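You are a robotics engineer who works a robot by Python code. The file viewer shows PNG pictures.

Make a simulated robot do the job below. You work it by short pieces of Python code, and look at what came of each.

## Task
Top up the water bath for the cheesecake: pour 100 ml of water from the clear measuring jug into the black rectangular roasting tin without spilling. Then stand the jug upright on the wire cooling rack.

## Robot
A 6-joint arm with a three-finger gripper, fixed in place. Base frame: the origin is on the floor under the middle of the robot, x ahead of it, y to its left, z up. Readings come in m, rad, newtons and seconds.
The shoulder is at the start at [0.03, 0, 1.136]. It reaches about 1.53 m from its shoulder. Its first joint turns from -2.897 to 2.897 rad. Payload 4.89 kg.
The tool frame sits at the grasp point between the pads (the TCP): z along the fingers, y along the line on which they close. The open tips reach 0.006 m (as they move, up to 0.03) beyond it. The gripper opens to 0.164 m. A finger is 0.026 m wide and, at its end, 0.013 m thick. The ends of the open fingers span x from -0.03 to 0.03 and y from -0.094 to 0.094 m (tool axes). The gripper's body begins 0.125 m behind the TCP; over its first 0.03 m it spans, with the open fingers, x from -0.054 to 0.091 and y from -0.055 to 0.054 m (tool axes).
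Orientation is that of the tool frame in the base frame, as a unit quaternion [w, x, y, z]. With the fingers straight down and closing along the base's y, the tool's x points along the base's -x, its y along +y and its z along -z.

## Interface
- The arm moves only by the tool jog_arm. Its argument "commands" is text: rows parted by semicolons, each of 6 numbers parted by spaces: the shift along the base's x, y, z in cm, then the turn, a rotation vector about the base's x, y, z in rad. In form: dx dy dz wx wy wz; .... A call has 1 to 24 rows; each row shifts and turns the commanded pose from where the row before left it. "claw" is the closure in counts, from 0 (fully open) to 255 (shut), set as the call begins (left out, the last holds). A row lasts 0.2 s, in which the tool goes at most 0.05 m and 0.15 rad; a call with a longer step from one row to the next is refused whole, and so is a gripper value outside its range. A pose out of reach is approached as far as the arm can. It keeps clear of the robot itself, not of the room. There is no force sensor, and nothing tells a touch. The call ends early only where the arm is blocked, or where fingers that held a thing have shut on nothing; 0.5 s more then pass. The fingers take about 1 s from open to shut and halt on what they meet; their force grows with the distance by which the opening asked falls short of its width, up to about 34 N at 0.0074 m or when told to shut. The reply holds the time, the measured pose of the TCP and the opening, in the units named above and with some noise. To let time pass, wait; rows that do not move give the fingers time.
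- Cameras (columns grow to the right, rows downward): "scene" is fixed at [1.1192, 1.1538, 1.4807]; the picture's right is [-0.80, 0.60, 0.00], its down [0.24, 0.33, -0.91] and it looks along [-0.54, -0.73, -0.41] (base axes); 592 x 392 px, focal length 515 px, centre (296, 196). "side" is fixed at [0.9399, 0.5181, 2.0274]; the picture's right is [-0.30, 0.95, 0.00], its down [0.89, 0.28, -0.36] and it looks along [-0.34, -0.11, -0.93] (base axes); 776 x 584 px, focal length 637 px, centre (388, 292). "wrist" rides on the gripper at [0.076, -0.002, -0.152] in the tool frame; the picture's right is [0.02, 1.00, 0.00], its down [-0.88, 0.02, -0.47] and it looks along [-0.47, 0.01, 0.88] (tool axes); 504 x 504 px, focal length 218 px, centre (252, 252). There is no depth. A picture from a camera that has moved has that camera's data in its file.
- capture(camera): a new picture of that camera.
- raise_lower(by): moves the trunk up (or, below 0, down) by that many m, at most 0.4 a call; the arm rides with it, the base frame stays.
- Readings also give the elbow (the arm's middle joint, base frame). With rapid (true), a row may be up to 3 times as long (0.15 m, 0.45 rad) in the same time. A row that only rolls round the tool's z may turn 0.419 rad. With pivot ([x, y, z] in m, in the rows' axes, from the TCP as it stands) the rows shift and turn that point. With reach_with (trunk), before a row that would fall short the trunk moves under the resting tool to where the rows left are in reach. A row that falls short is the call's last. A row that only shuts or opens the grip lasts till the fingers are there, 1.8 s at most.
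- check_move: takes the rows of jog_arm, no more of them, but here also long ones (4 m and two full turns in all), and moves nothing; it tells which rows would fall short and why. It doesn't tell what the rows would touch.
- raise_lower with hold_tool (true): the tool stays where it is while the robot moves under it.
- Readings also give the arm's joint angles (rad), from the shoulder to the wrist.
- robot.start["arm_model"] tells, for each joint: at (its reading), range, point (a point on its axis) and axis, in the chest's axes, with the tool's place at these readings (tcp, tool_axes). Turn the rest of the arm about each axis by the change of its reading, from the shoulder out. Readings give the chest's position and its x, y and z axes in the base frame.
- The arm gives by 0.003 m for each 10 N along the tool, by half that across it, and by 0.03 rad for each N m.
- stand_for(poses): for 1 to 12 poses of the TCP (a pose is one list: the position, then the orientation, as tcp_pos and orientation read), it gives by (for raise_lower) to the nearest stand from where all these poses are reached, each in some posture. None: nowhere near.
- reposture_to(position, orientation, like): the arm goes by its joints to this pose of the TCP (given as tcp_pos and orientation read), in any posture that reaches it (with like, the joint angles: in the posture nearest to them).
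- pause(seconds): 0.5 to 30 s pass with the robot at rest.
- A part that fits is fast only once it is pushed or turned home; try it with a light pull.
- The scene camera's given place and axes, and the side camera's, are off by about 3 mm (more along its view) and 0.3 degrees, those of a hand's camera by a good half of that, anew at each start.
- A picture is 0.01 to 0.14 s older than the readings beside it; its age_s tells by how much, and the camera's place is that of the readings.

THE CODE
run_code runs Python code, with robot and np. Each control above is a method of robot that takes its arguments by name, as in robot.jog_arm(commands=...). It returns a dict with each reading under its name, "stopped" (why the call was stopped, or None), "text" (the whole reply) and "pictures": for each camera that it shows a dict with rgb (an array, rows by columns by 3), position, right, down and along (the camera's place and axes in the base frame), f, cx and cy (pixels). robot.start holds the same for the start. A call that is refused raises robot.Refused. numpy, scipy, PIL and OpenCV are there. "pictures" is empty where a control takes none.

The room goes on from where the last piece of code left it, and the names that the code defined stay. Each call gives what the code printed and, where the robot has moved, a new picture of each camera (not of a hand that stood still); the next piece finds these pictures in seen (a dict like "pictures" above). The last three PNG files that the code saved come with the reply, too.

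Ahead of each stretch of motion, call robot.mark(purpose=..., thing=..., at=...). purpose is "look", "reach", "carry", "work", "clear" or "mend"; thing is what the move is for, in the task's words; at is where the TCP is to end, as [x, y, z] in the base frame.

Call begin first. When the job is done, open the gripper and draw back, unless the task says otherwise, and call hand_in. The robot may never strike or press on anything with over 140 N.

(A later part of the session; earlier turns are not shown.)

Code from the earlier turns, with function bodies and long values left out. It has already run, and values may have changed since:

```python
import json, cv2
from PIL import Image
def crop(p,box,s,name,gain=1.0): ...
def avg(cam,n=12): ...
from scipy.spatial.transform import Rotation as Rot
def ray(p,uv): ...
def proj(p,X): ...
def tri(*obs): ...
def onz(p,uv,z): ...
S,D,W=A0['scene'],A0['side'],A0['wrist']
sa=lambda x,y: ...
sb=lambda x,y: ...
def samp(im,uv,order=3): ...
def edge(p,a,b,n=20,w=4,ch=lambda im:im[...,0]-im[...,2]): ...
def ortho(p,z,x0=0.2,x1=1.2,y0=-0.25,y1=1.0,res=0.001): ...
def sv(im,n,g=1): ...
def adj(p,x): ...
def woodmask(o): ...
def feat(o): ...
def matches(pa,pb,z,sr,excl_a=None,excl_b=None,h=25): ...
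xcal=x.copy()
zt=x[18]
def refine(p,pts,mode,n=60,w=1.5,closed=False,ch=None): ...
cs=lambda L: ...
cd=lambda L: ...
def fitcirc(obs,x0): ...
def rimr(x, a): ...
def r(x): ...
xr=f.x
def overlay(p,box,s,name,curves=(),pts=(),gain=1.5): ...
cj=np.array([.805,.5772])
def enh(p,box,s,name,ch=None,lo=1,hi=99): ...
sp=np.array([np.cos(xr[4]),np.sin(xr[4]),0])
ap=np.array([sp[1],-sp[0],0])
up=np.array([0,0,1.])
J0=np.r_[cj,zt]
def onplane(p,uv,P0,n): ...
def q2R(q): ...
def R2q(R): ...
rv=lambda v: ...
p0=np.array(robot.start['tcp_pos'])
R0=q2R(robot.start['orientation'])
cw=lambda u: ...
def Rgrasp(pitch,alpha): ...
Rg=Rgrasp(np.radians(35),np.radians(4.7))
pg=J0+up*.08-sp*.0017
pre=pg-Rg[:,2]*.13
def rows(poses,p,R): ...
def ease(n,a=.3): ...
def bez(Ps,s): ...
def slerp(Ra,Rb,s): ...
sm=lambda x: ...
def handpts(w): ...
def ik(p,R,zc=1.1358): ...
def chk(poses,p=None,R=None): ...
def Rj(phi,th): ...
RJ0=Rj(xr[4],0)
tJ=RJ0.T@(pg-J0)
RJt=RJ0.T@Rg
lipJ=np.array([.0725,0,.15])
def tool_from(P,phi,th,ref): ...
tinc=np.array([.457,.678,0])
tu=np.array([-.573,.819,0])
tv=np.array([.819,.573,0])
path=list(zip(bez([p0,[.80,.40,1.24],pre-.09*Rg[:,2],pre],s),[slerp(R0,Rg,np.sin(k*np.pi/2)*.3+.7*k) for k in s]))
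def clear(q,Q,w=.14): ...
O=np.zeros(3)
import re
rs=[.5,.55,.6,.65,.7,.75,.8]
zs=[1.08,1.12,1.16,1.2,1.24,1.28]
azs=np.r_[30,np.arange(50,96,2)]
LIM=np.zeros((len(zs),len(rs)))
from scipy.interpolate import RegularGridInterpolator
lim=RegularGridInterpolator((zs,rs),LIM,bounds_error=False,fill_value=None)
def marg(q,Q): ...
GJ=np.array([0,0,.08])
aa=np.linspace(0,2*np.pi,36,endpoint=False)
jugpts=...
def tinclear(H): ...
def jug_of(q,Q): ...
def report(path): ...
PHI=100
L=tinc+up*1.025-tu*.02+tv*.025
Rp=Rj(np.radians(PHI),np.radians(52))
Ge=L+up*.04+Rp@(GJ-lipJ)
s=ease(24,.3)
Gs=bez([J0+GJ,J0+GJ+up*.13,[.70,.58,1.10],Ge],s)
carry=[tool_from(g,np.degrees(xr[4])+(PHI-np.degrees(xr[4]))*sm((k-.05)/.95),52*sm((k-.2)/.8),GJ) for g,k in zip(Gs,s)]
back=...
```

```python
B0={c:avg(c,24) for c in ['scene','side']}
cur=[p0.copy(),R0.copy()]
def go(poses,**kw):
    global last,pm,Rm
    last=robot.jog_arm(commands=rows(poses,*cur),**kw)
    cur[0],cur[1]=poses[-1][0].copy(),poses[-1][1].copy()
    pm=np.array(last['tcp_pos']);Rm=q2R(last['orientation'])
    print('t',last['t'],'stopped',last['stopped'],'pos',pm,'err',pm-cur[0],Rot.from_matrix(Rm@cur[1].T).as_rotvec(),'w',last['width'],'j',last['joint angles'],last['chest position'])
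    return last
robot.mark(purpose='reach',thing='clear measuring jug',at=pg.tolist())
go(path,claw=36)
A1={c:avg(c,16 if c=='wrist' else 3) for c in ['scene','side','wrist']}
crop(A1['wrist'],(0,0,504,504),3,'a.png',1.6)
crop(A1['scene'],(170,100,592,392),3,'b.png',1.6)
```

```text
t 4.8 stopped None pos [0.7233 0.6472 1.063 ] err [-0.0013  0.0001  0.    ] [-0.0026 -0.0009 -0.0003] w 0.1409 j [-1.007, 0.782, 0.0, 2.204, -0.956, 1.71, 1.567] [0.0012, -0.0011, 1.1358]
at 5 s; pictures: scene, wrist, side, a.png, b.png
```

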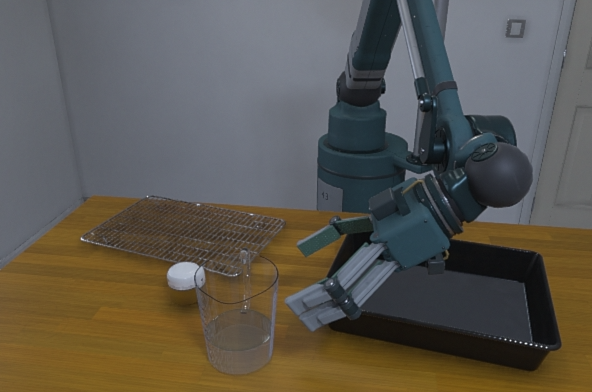

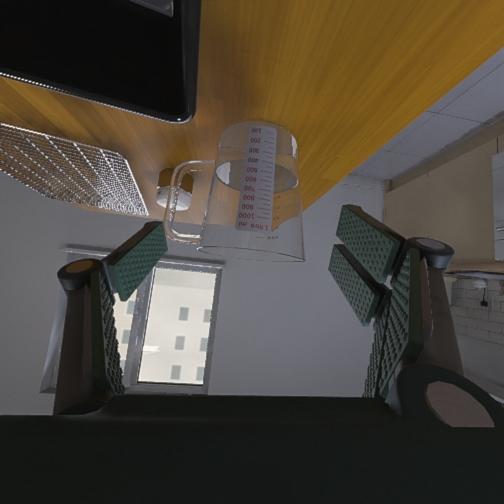

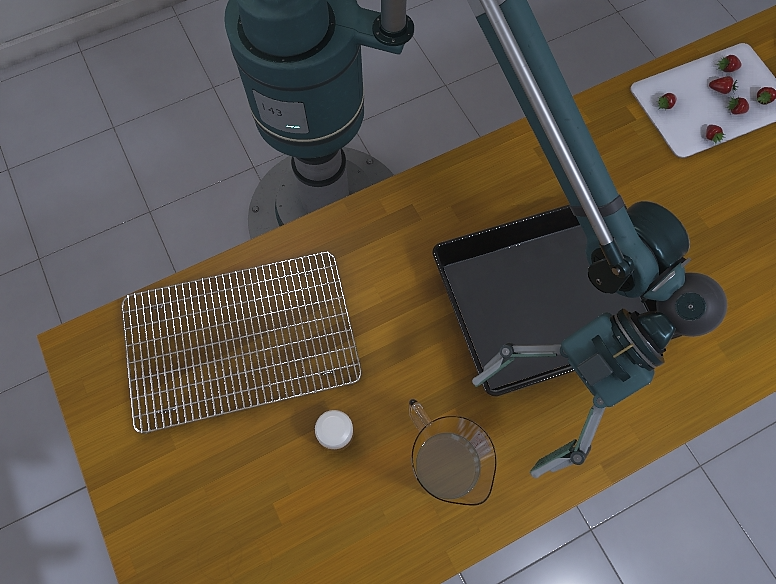

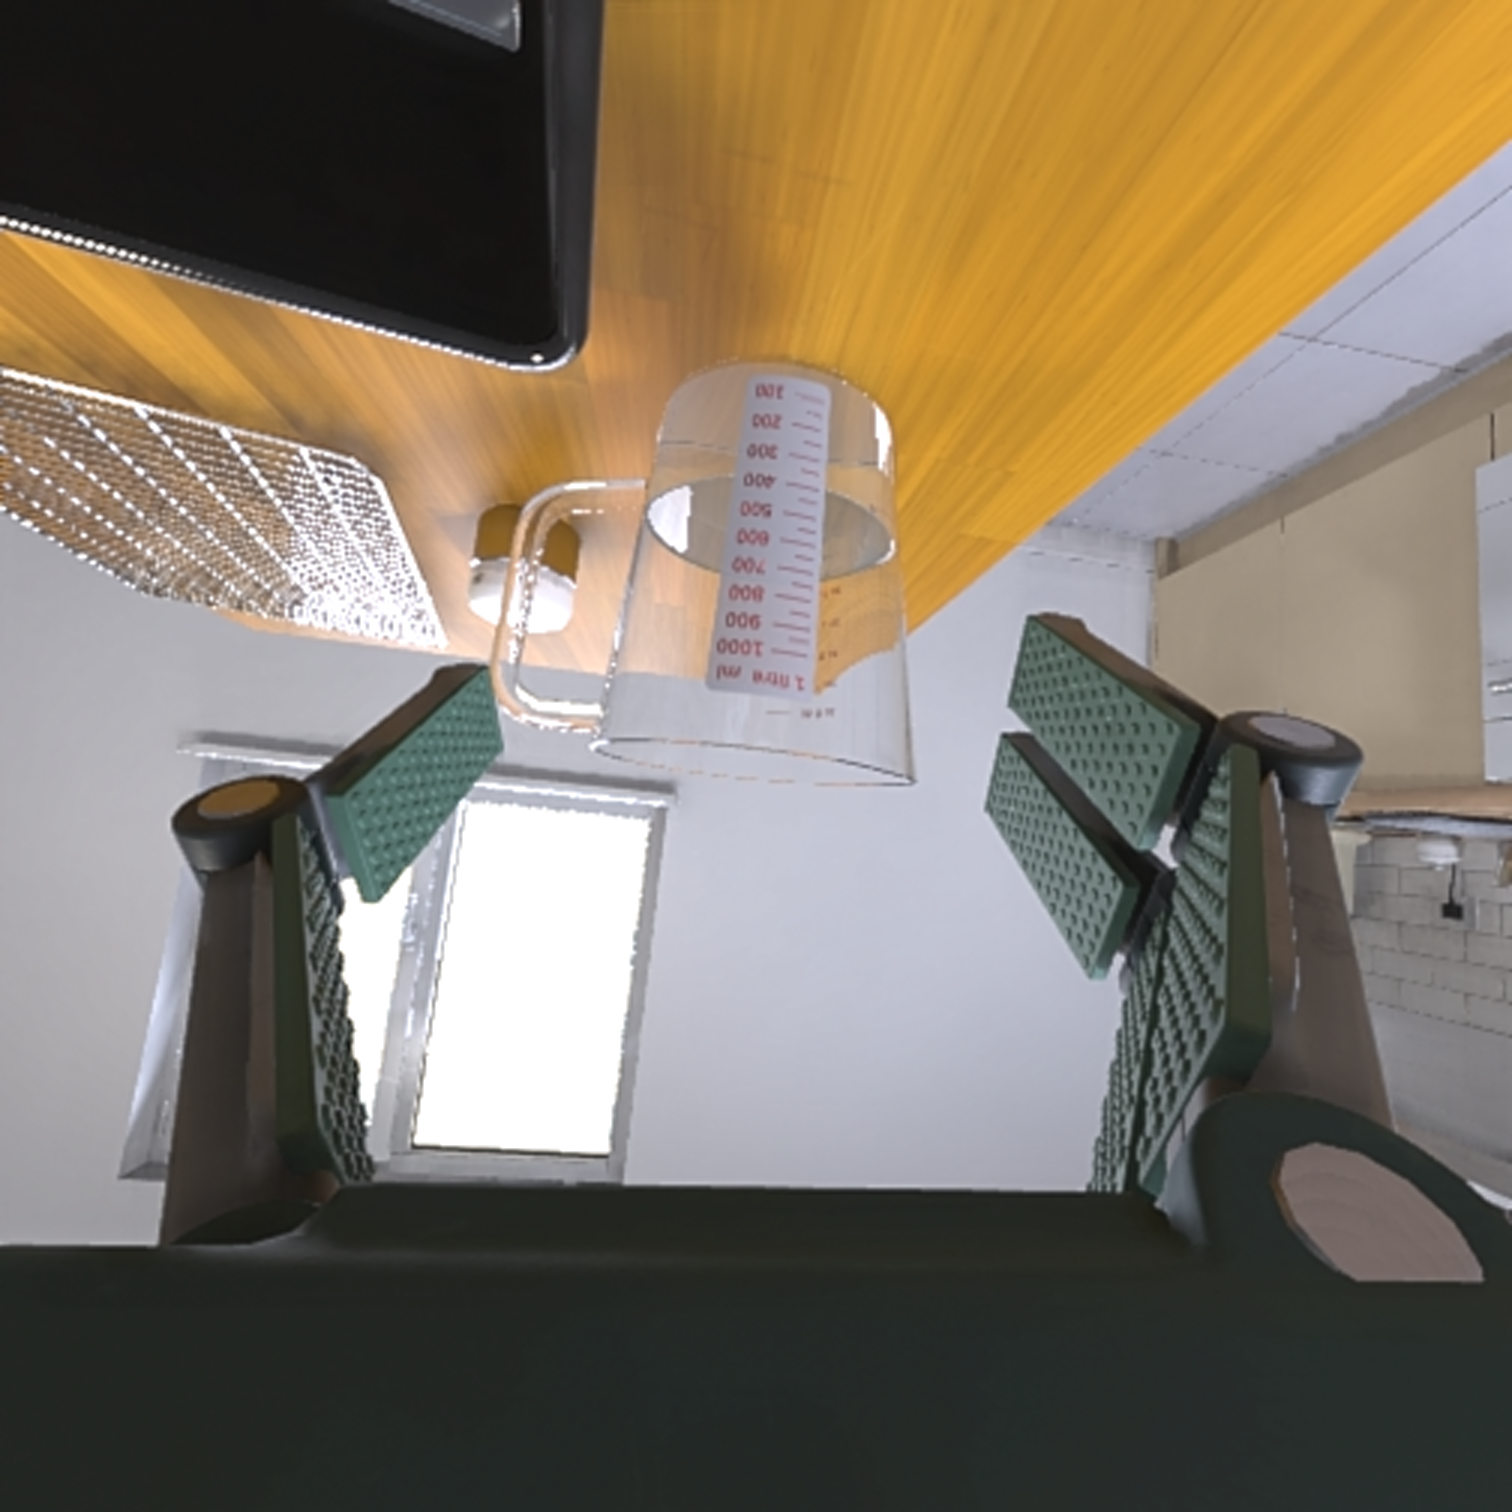

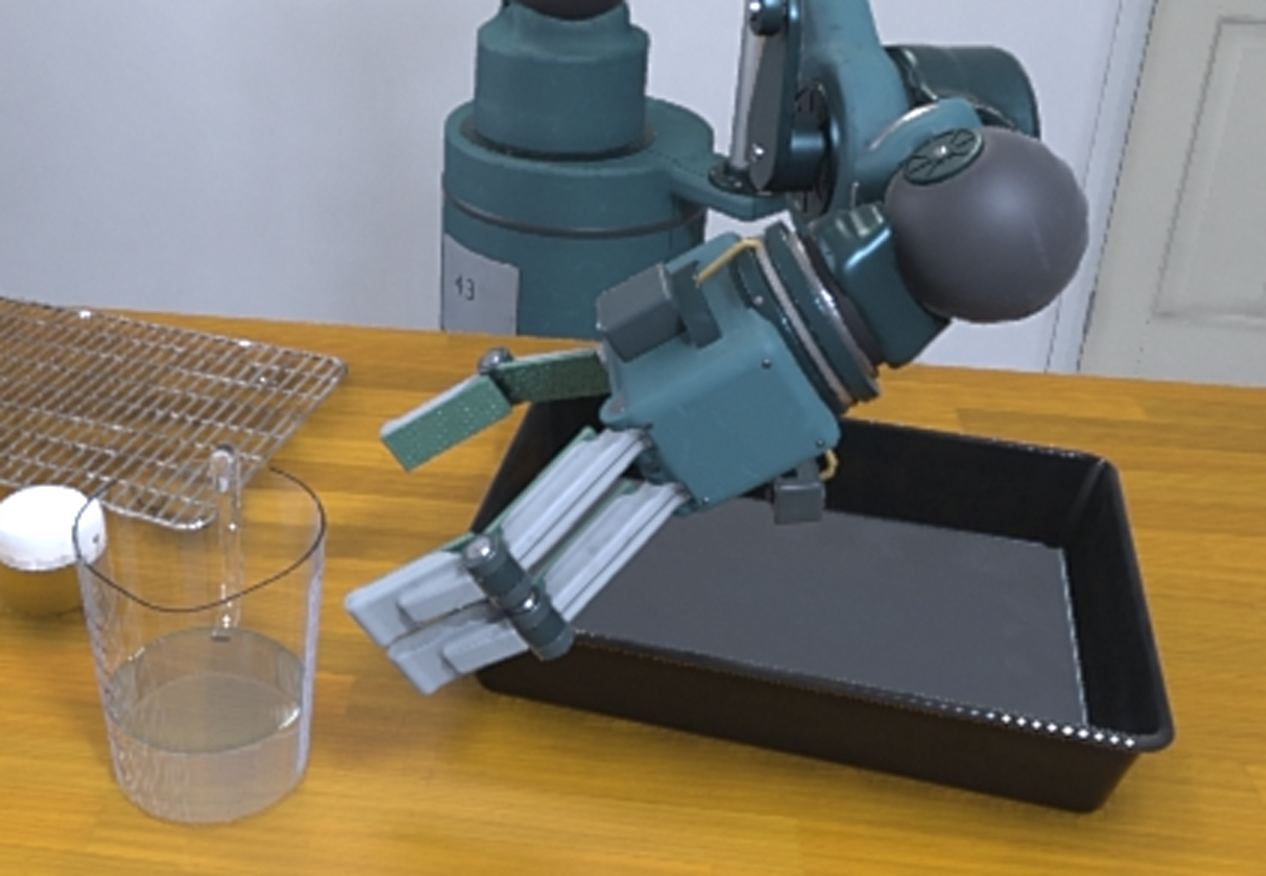

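```python
dWt=R0.T@xcal[12:15];dWr=R0.T@xcal[15:18]
def wadj(p,R): return adj(p,np.r_[R@dWt,R@dWr])
Wp=wadj(A1['wrist'],Rm);Rpre=Rm.copy();ppre=pm.copy()
print(A1['wrist']['position'],Rm.T@(A1['wrist']['position']-pm),R0.T@(W['position']-p0))
def planeview(p,o,R,name,gain=1.6,x0=-.125,x1=.095,z0=-.025,z1=.17,res=.0002,curves=()):
    X,Z=np.meshgrid(np.arange(x0,x1,res),np.arange(z1,z0,-res))
    im=np.clip(samp(p['rgb'],proj(p,o+X[...,None]*R[:,0]+Z[...,None]*R[:,2]))*gain,0,255).astype(np.uint8).copy()
    for a in np.arange(-.12,.091,.01):
        for b in np.arange(0,.161,.01): cv2.circle(im,(int((a-x0)/res),int((z1-b)/res)),1,(0,0,255),-1)
        cv2.putText(im,'%d'%round(a*100),(int((a-x0)/res)-8,15),0,.45,(0,0,255))
    for b in np.arange(0,.161,.01):cv2.putText(im,'%d'%round(b*100),(0,int((z1-b)/res)+4),0,.45,(0,0,255))
    for C in curves:
        Y=(onplane(p,proj(p,C),o,R[:,1])-o)@R
        for y in Y: cv2.circle(im,(int((y[0]-x0)/res),int((z1-y[2])/res)),1,(0,200,0),-1)
    Image.fromarray(im).save(name)
a_=np.linspace(0,2*np.pi,100)
circ=lambda r_,z:np.c_[cj[0]+r_*np.cos(a_),cj[1]+r_*np.sin(a_),0*a_+z]
planeview(Wp,J0,RJ0,'a.png',curves=[circ(rimr(xr,a_),xr[2]),circ(.052,.958),circ(.0495,zt)])
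sv(cv2.resize(Wp['rgb'][110:270,155:315][::-1,::-1].astype(np.float32),None,fx=7,fy=7,interpolation=cv2.INTER_CUBIC),'b.png',1.6)
```

```text
[0.5921 0.7527 1.0883] [ 0.0755 -0.0017 -0.1526] [ 0.0781 -0.0013 -0.1524]
at 5 s; pictures: a.png, b.png
```

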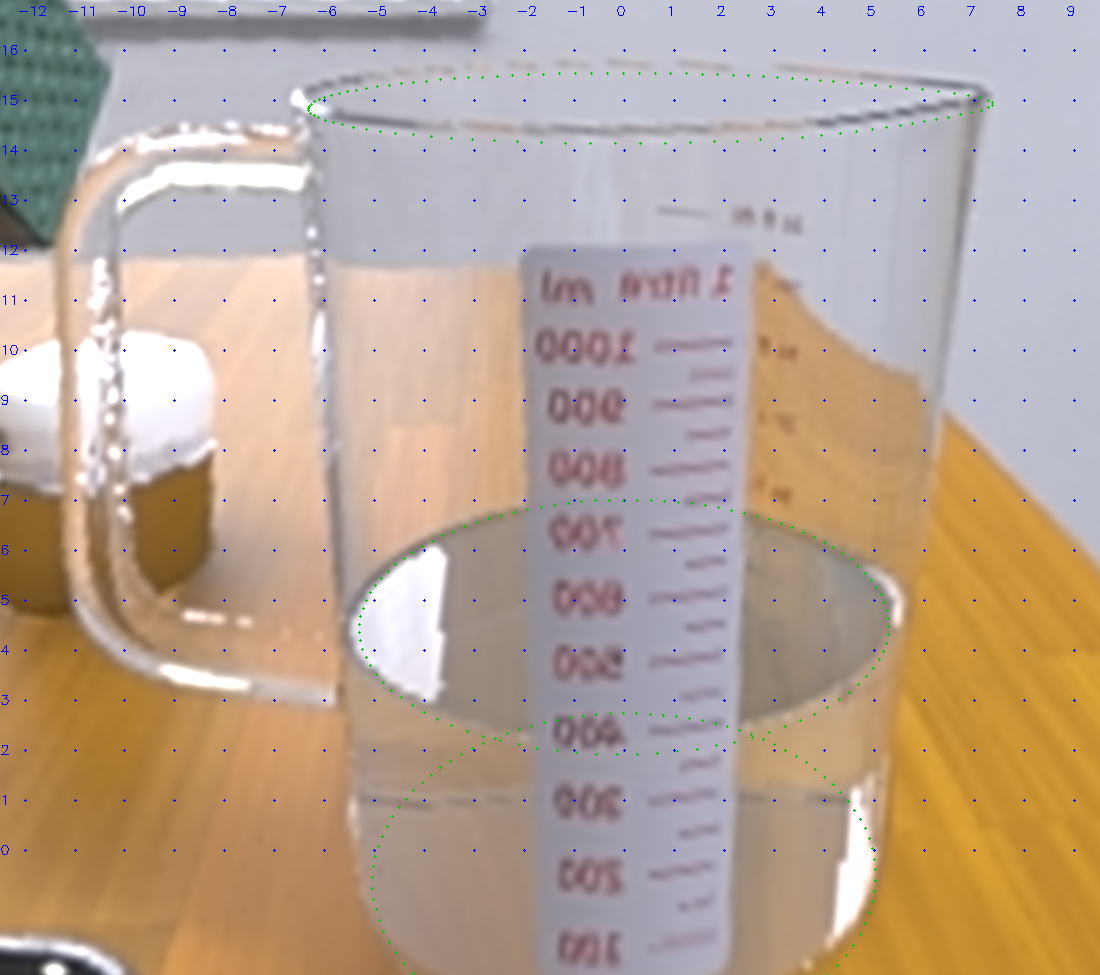

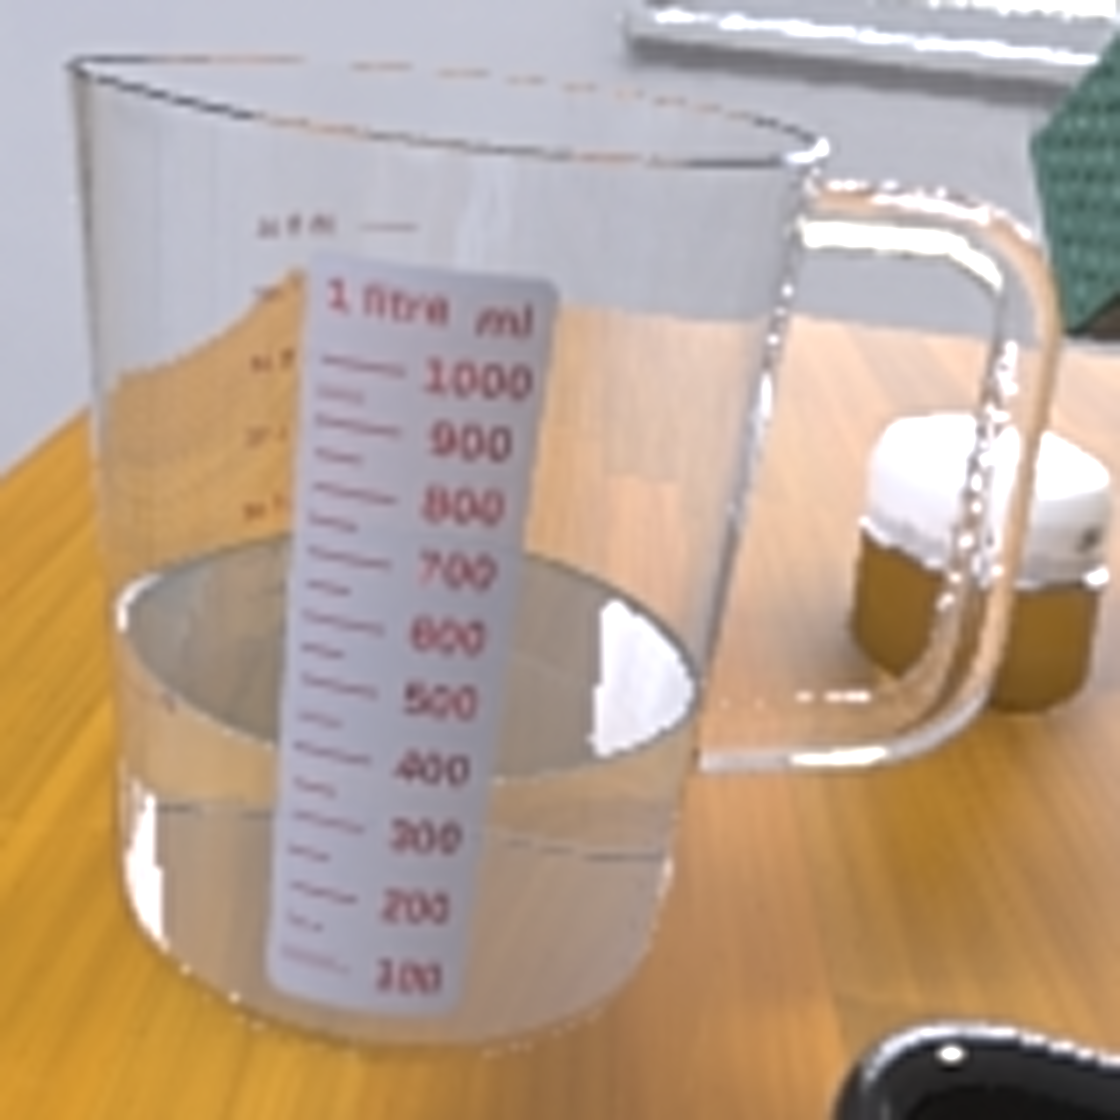

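```python
Rg=Rgrasp(np.radians(35),np.radians(8.0));pg=J0+up*.081-sp*.0003
tJ=RJ0.T@(pg-J0);RJt=RJ0.T@Rg
s=ease(9,.45)
inn=[(cur[0]+(pg-cur[0])*k,slerp(cur[1],Rg,sm(k/.7))) for k in s]
go(inn)
A2={c:avg(c,24 if c=='wrist' else 4) for c in ['scene','side','wrist']};R2=Rm.copy();p2=pm.copy()
crop(A2['wrist'],(0,0,504,504),3,'a.png',1.6)
crop(A2['side'],(370,340,580,530),6,'b.png',1.6)
crop(A2['scene'],(160,200,440,392),4,'c.png',1.6)
```

```text
t 7.0 stopped None pos [0.8044 0.5776 0.988 ] err [-0.0004  0.0006 -0.0017] [-0.0022 -0.0015 -0.002 ] w 0.1409 j [-0.895, 0.862, 0.0, 2.299, -0.967, 1.651, 1.456] [0.0013, -0.0011, 1.1358]
at 7 s; pictures: scene, wrist, side, a.png, b.png, c.png
```

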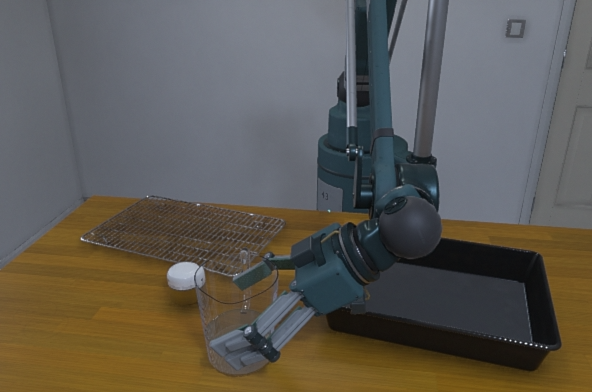

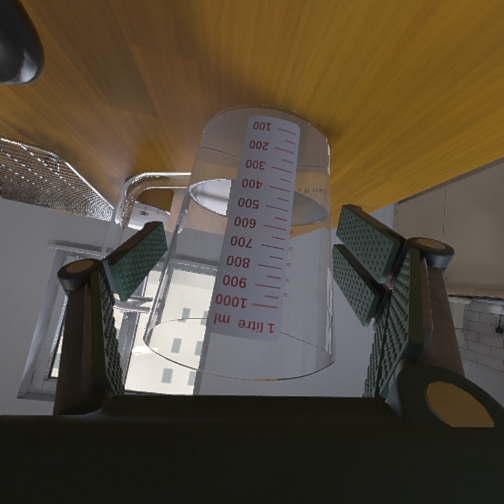

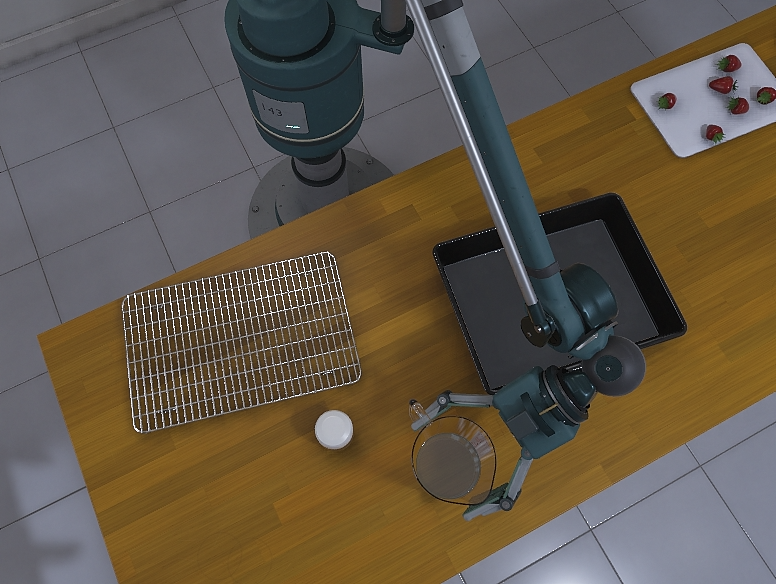

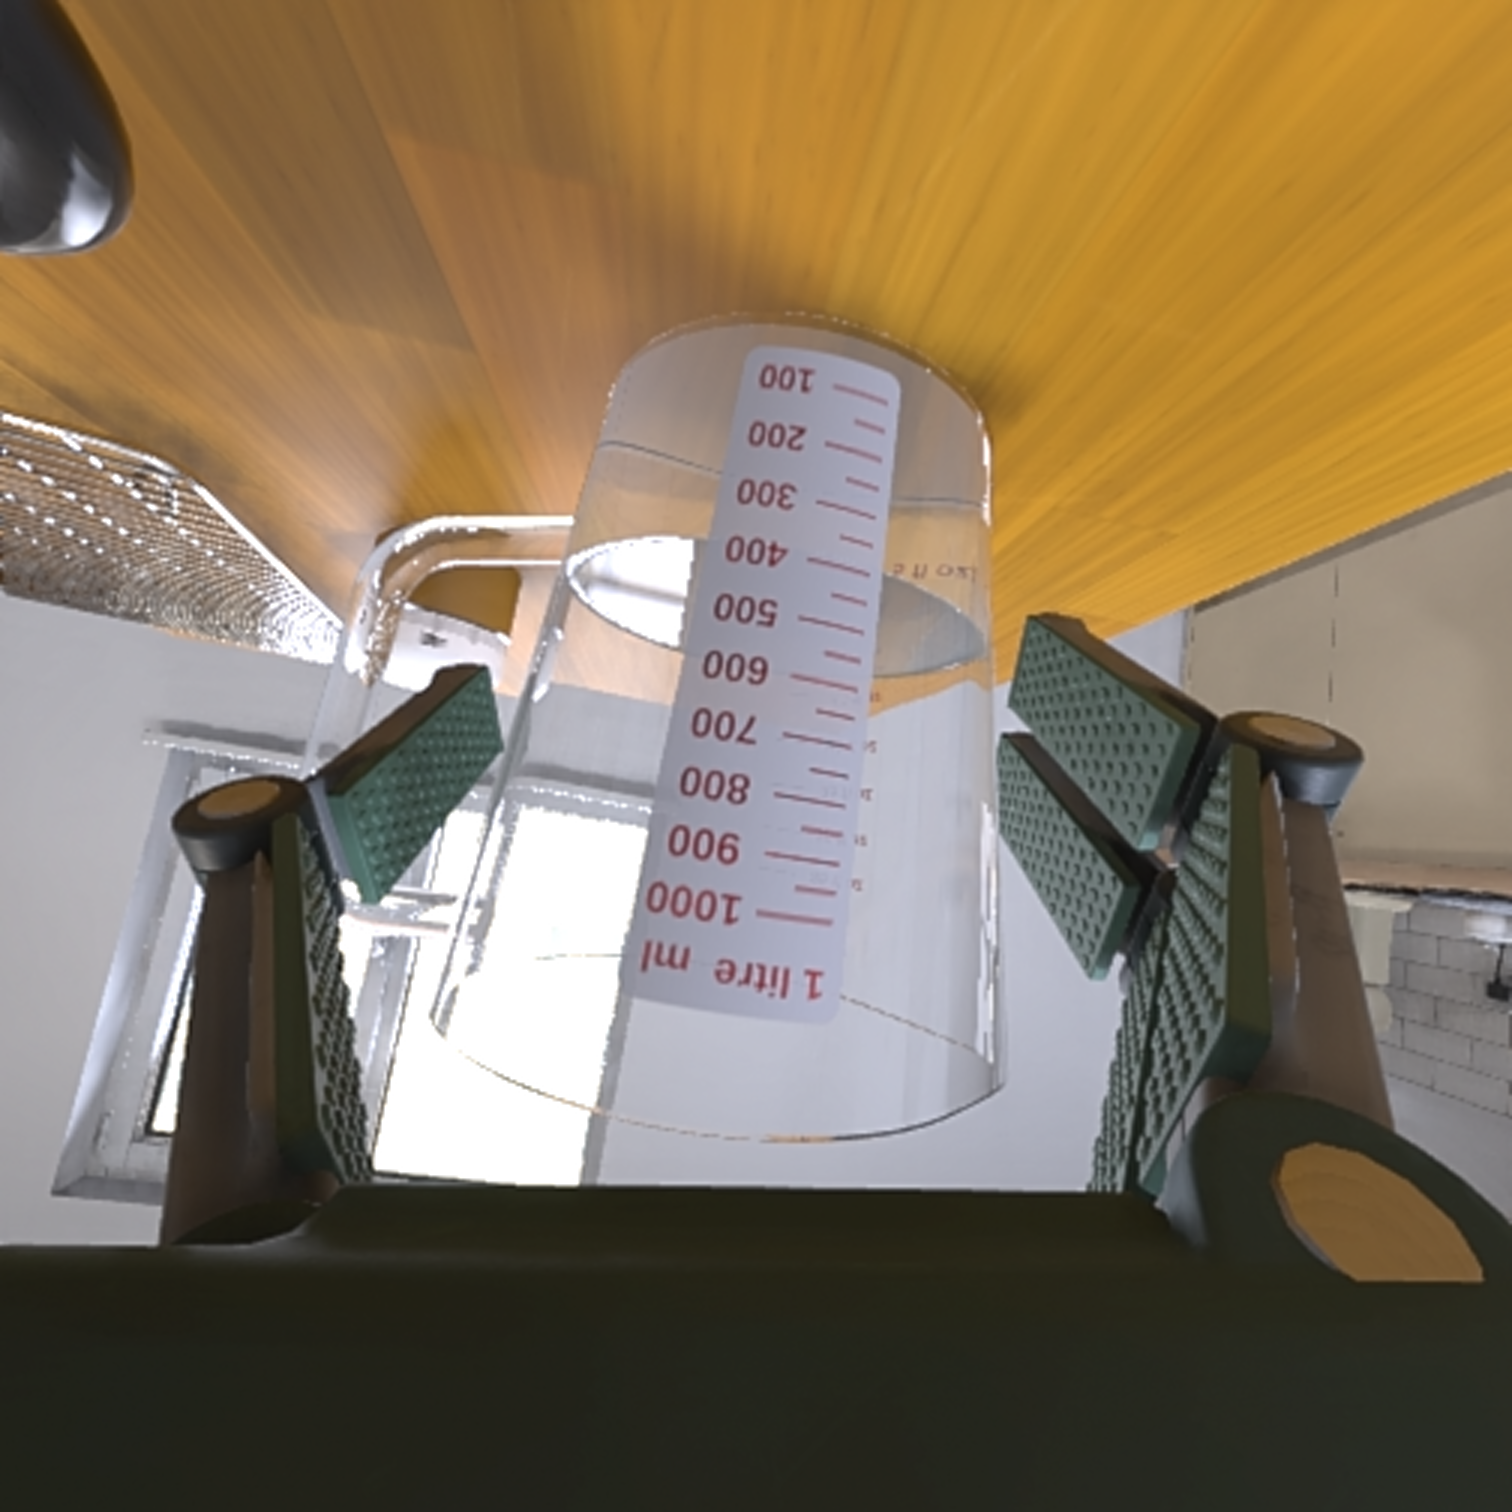

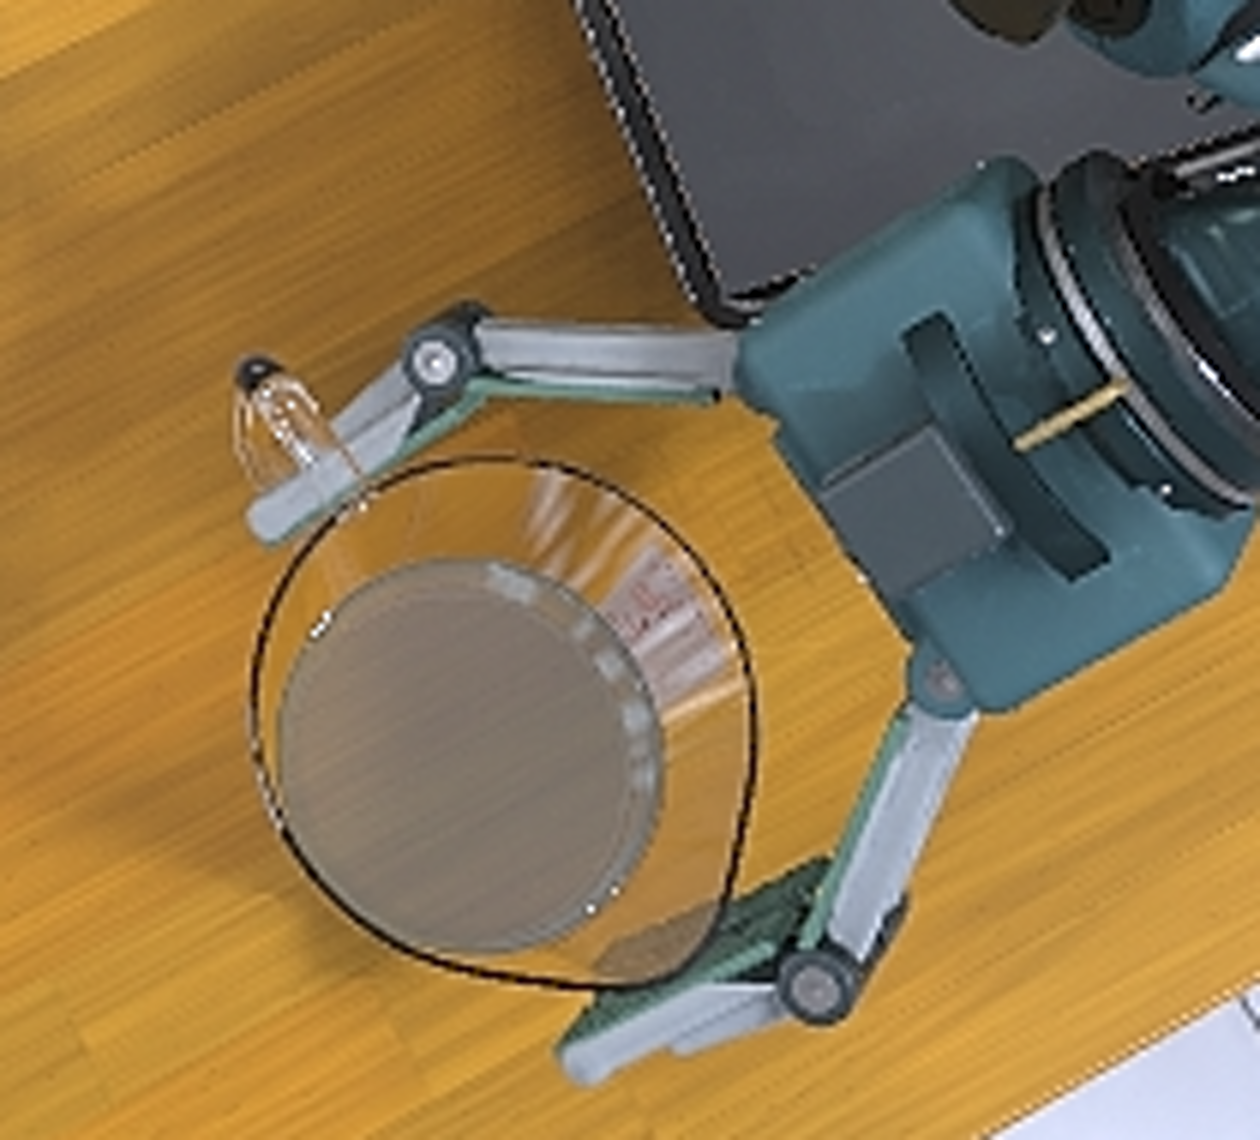

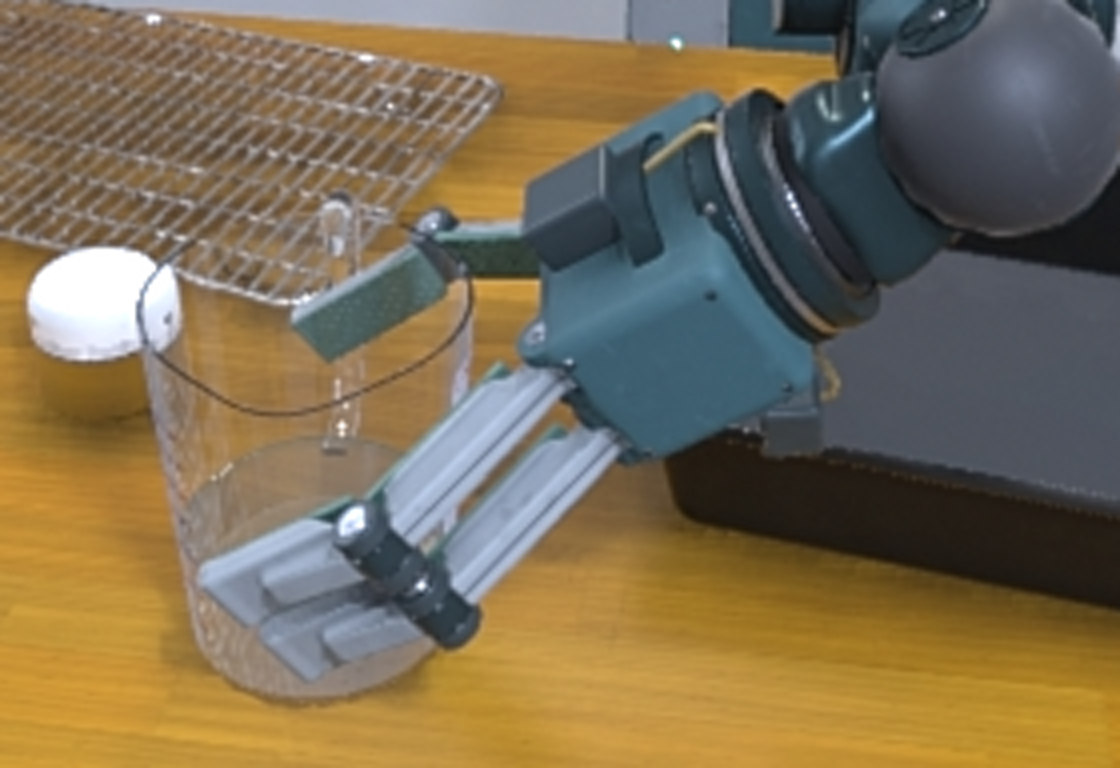

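```python
go([(cur[0],cur[1])],claw=100)
A3={c:avg(c,24 if c=='wrist' else 4) for c in ['scene','side','wrist']};R3=Rm.copy();p3=pm.copy()
crop(A3['wrist'],(90,80,410,400),4,'a.png',1.5)
crop(A2['wrist'],(90,80,410,400),4,'b.png',1.5)
planeview(wadj(A3['wrist'],R3),J0,RJ0,'c.png',curves=[circ(rimr(xr,a_),xr[2]),circ(.052,.958),circ(.0495,zt)])
for A,R_,p_ in((A2,R2,p2),(A3,R3,p3)):
    w=A['wrist'];print(R_.T@(w['position']-p_),R_.T@w['right'],R_.T@w['along'])
```

```text
t 8.0 stopped None pos [0.8042 0.578  0.9877] err [-0.0006  0.001  -0.002 ] [ 0.004  -0.0053  0.0017] w 0.1144 j [-0.895, 0.86, 0.0, 2.3, -0.965, 1.646, 1.461] [0.0012, -0.001, 1.1357]
[ 0.076  -0.0019 -0.1533] [ 0.022   0.9997 -0.0013] [-0.4722  0.0115  0.8815]
[ 0.0761 -0.0014 -0.1532] [0.0207 0.9998 0.0016] [-0.4722  0.0084  0.8815]
at 8 s; pictures: scene, wrist, side, a.png, b.png, c.png
```

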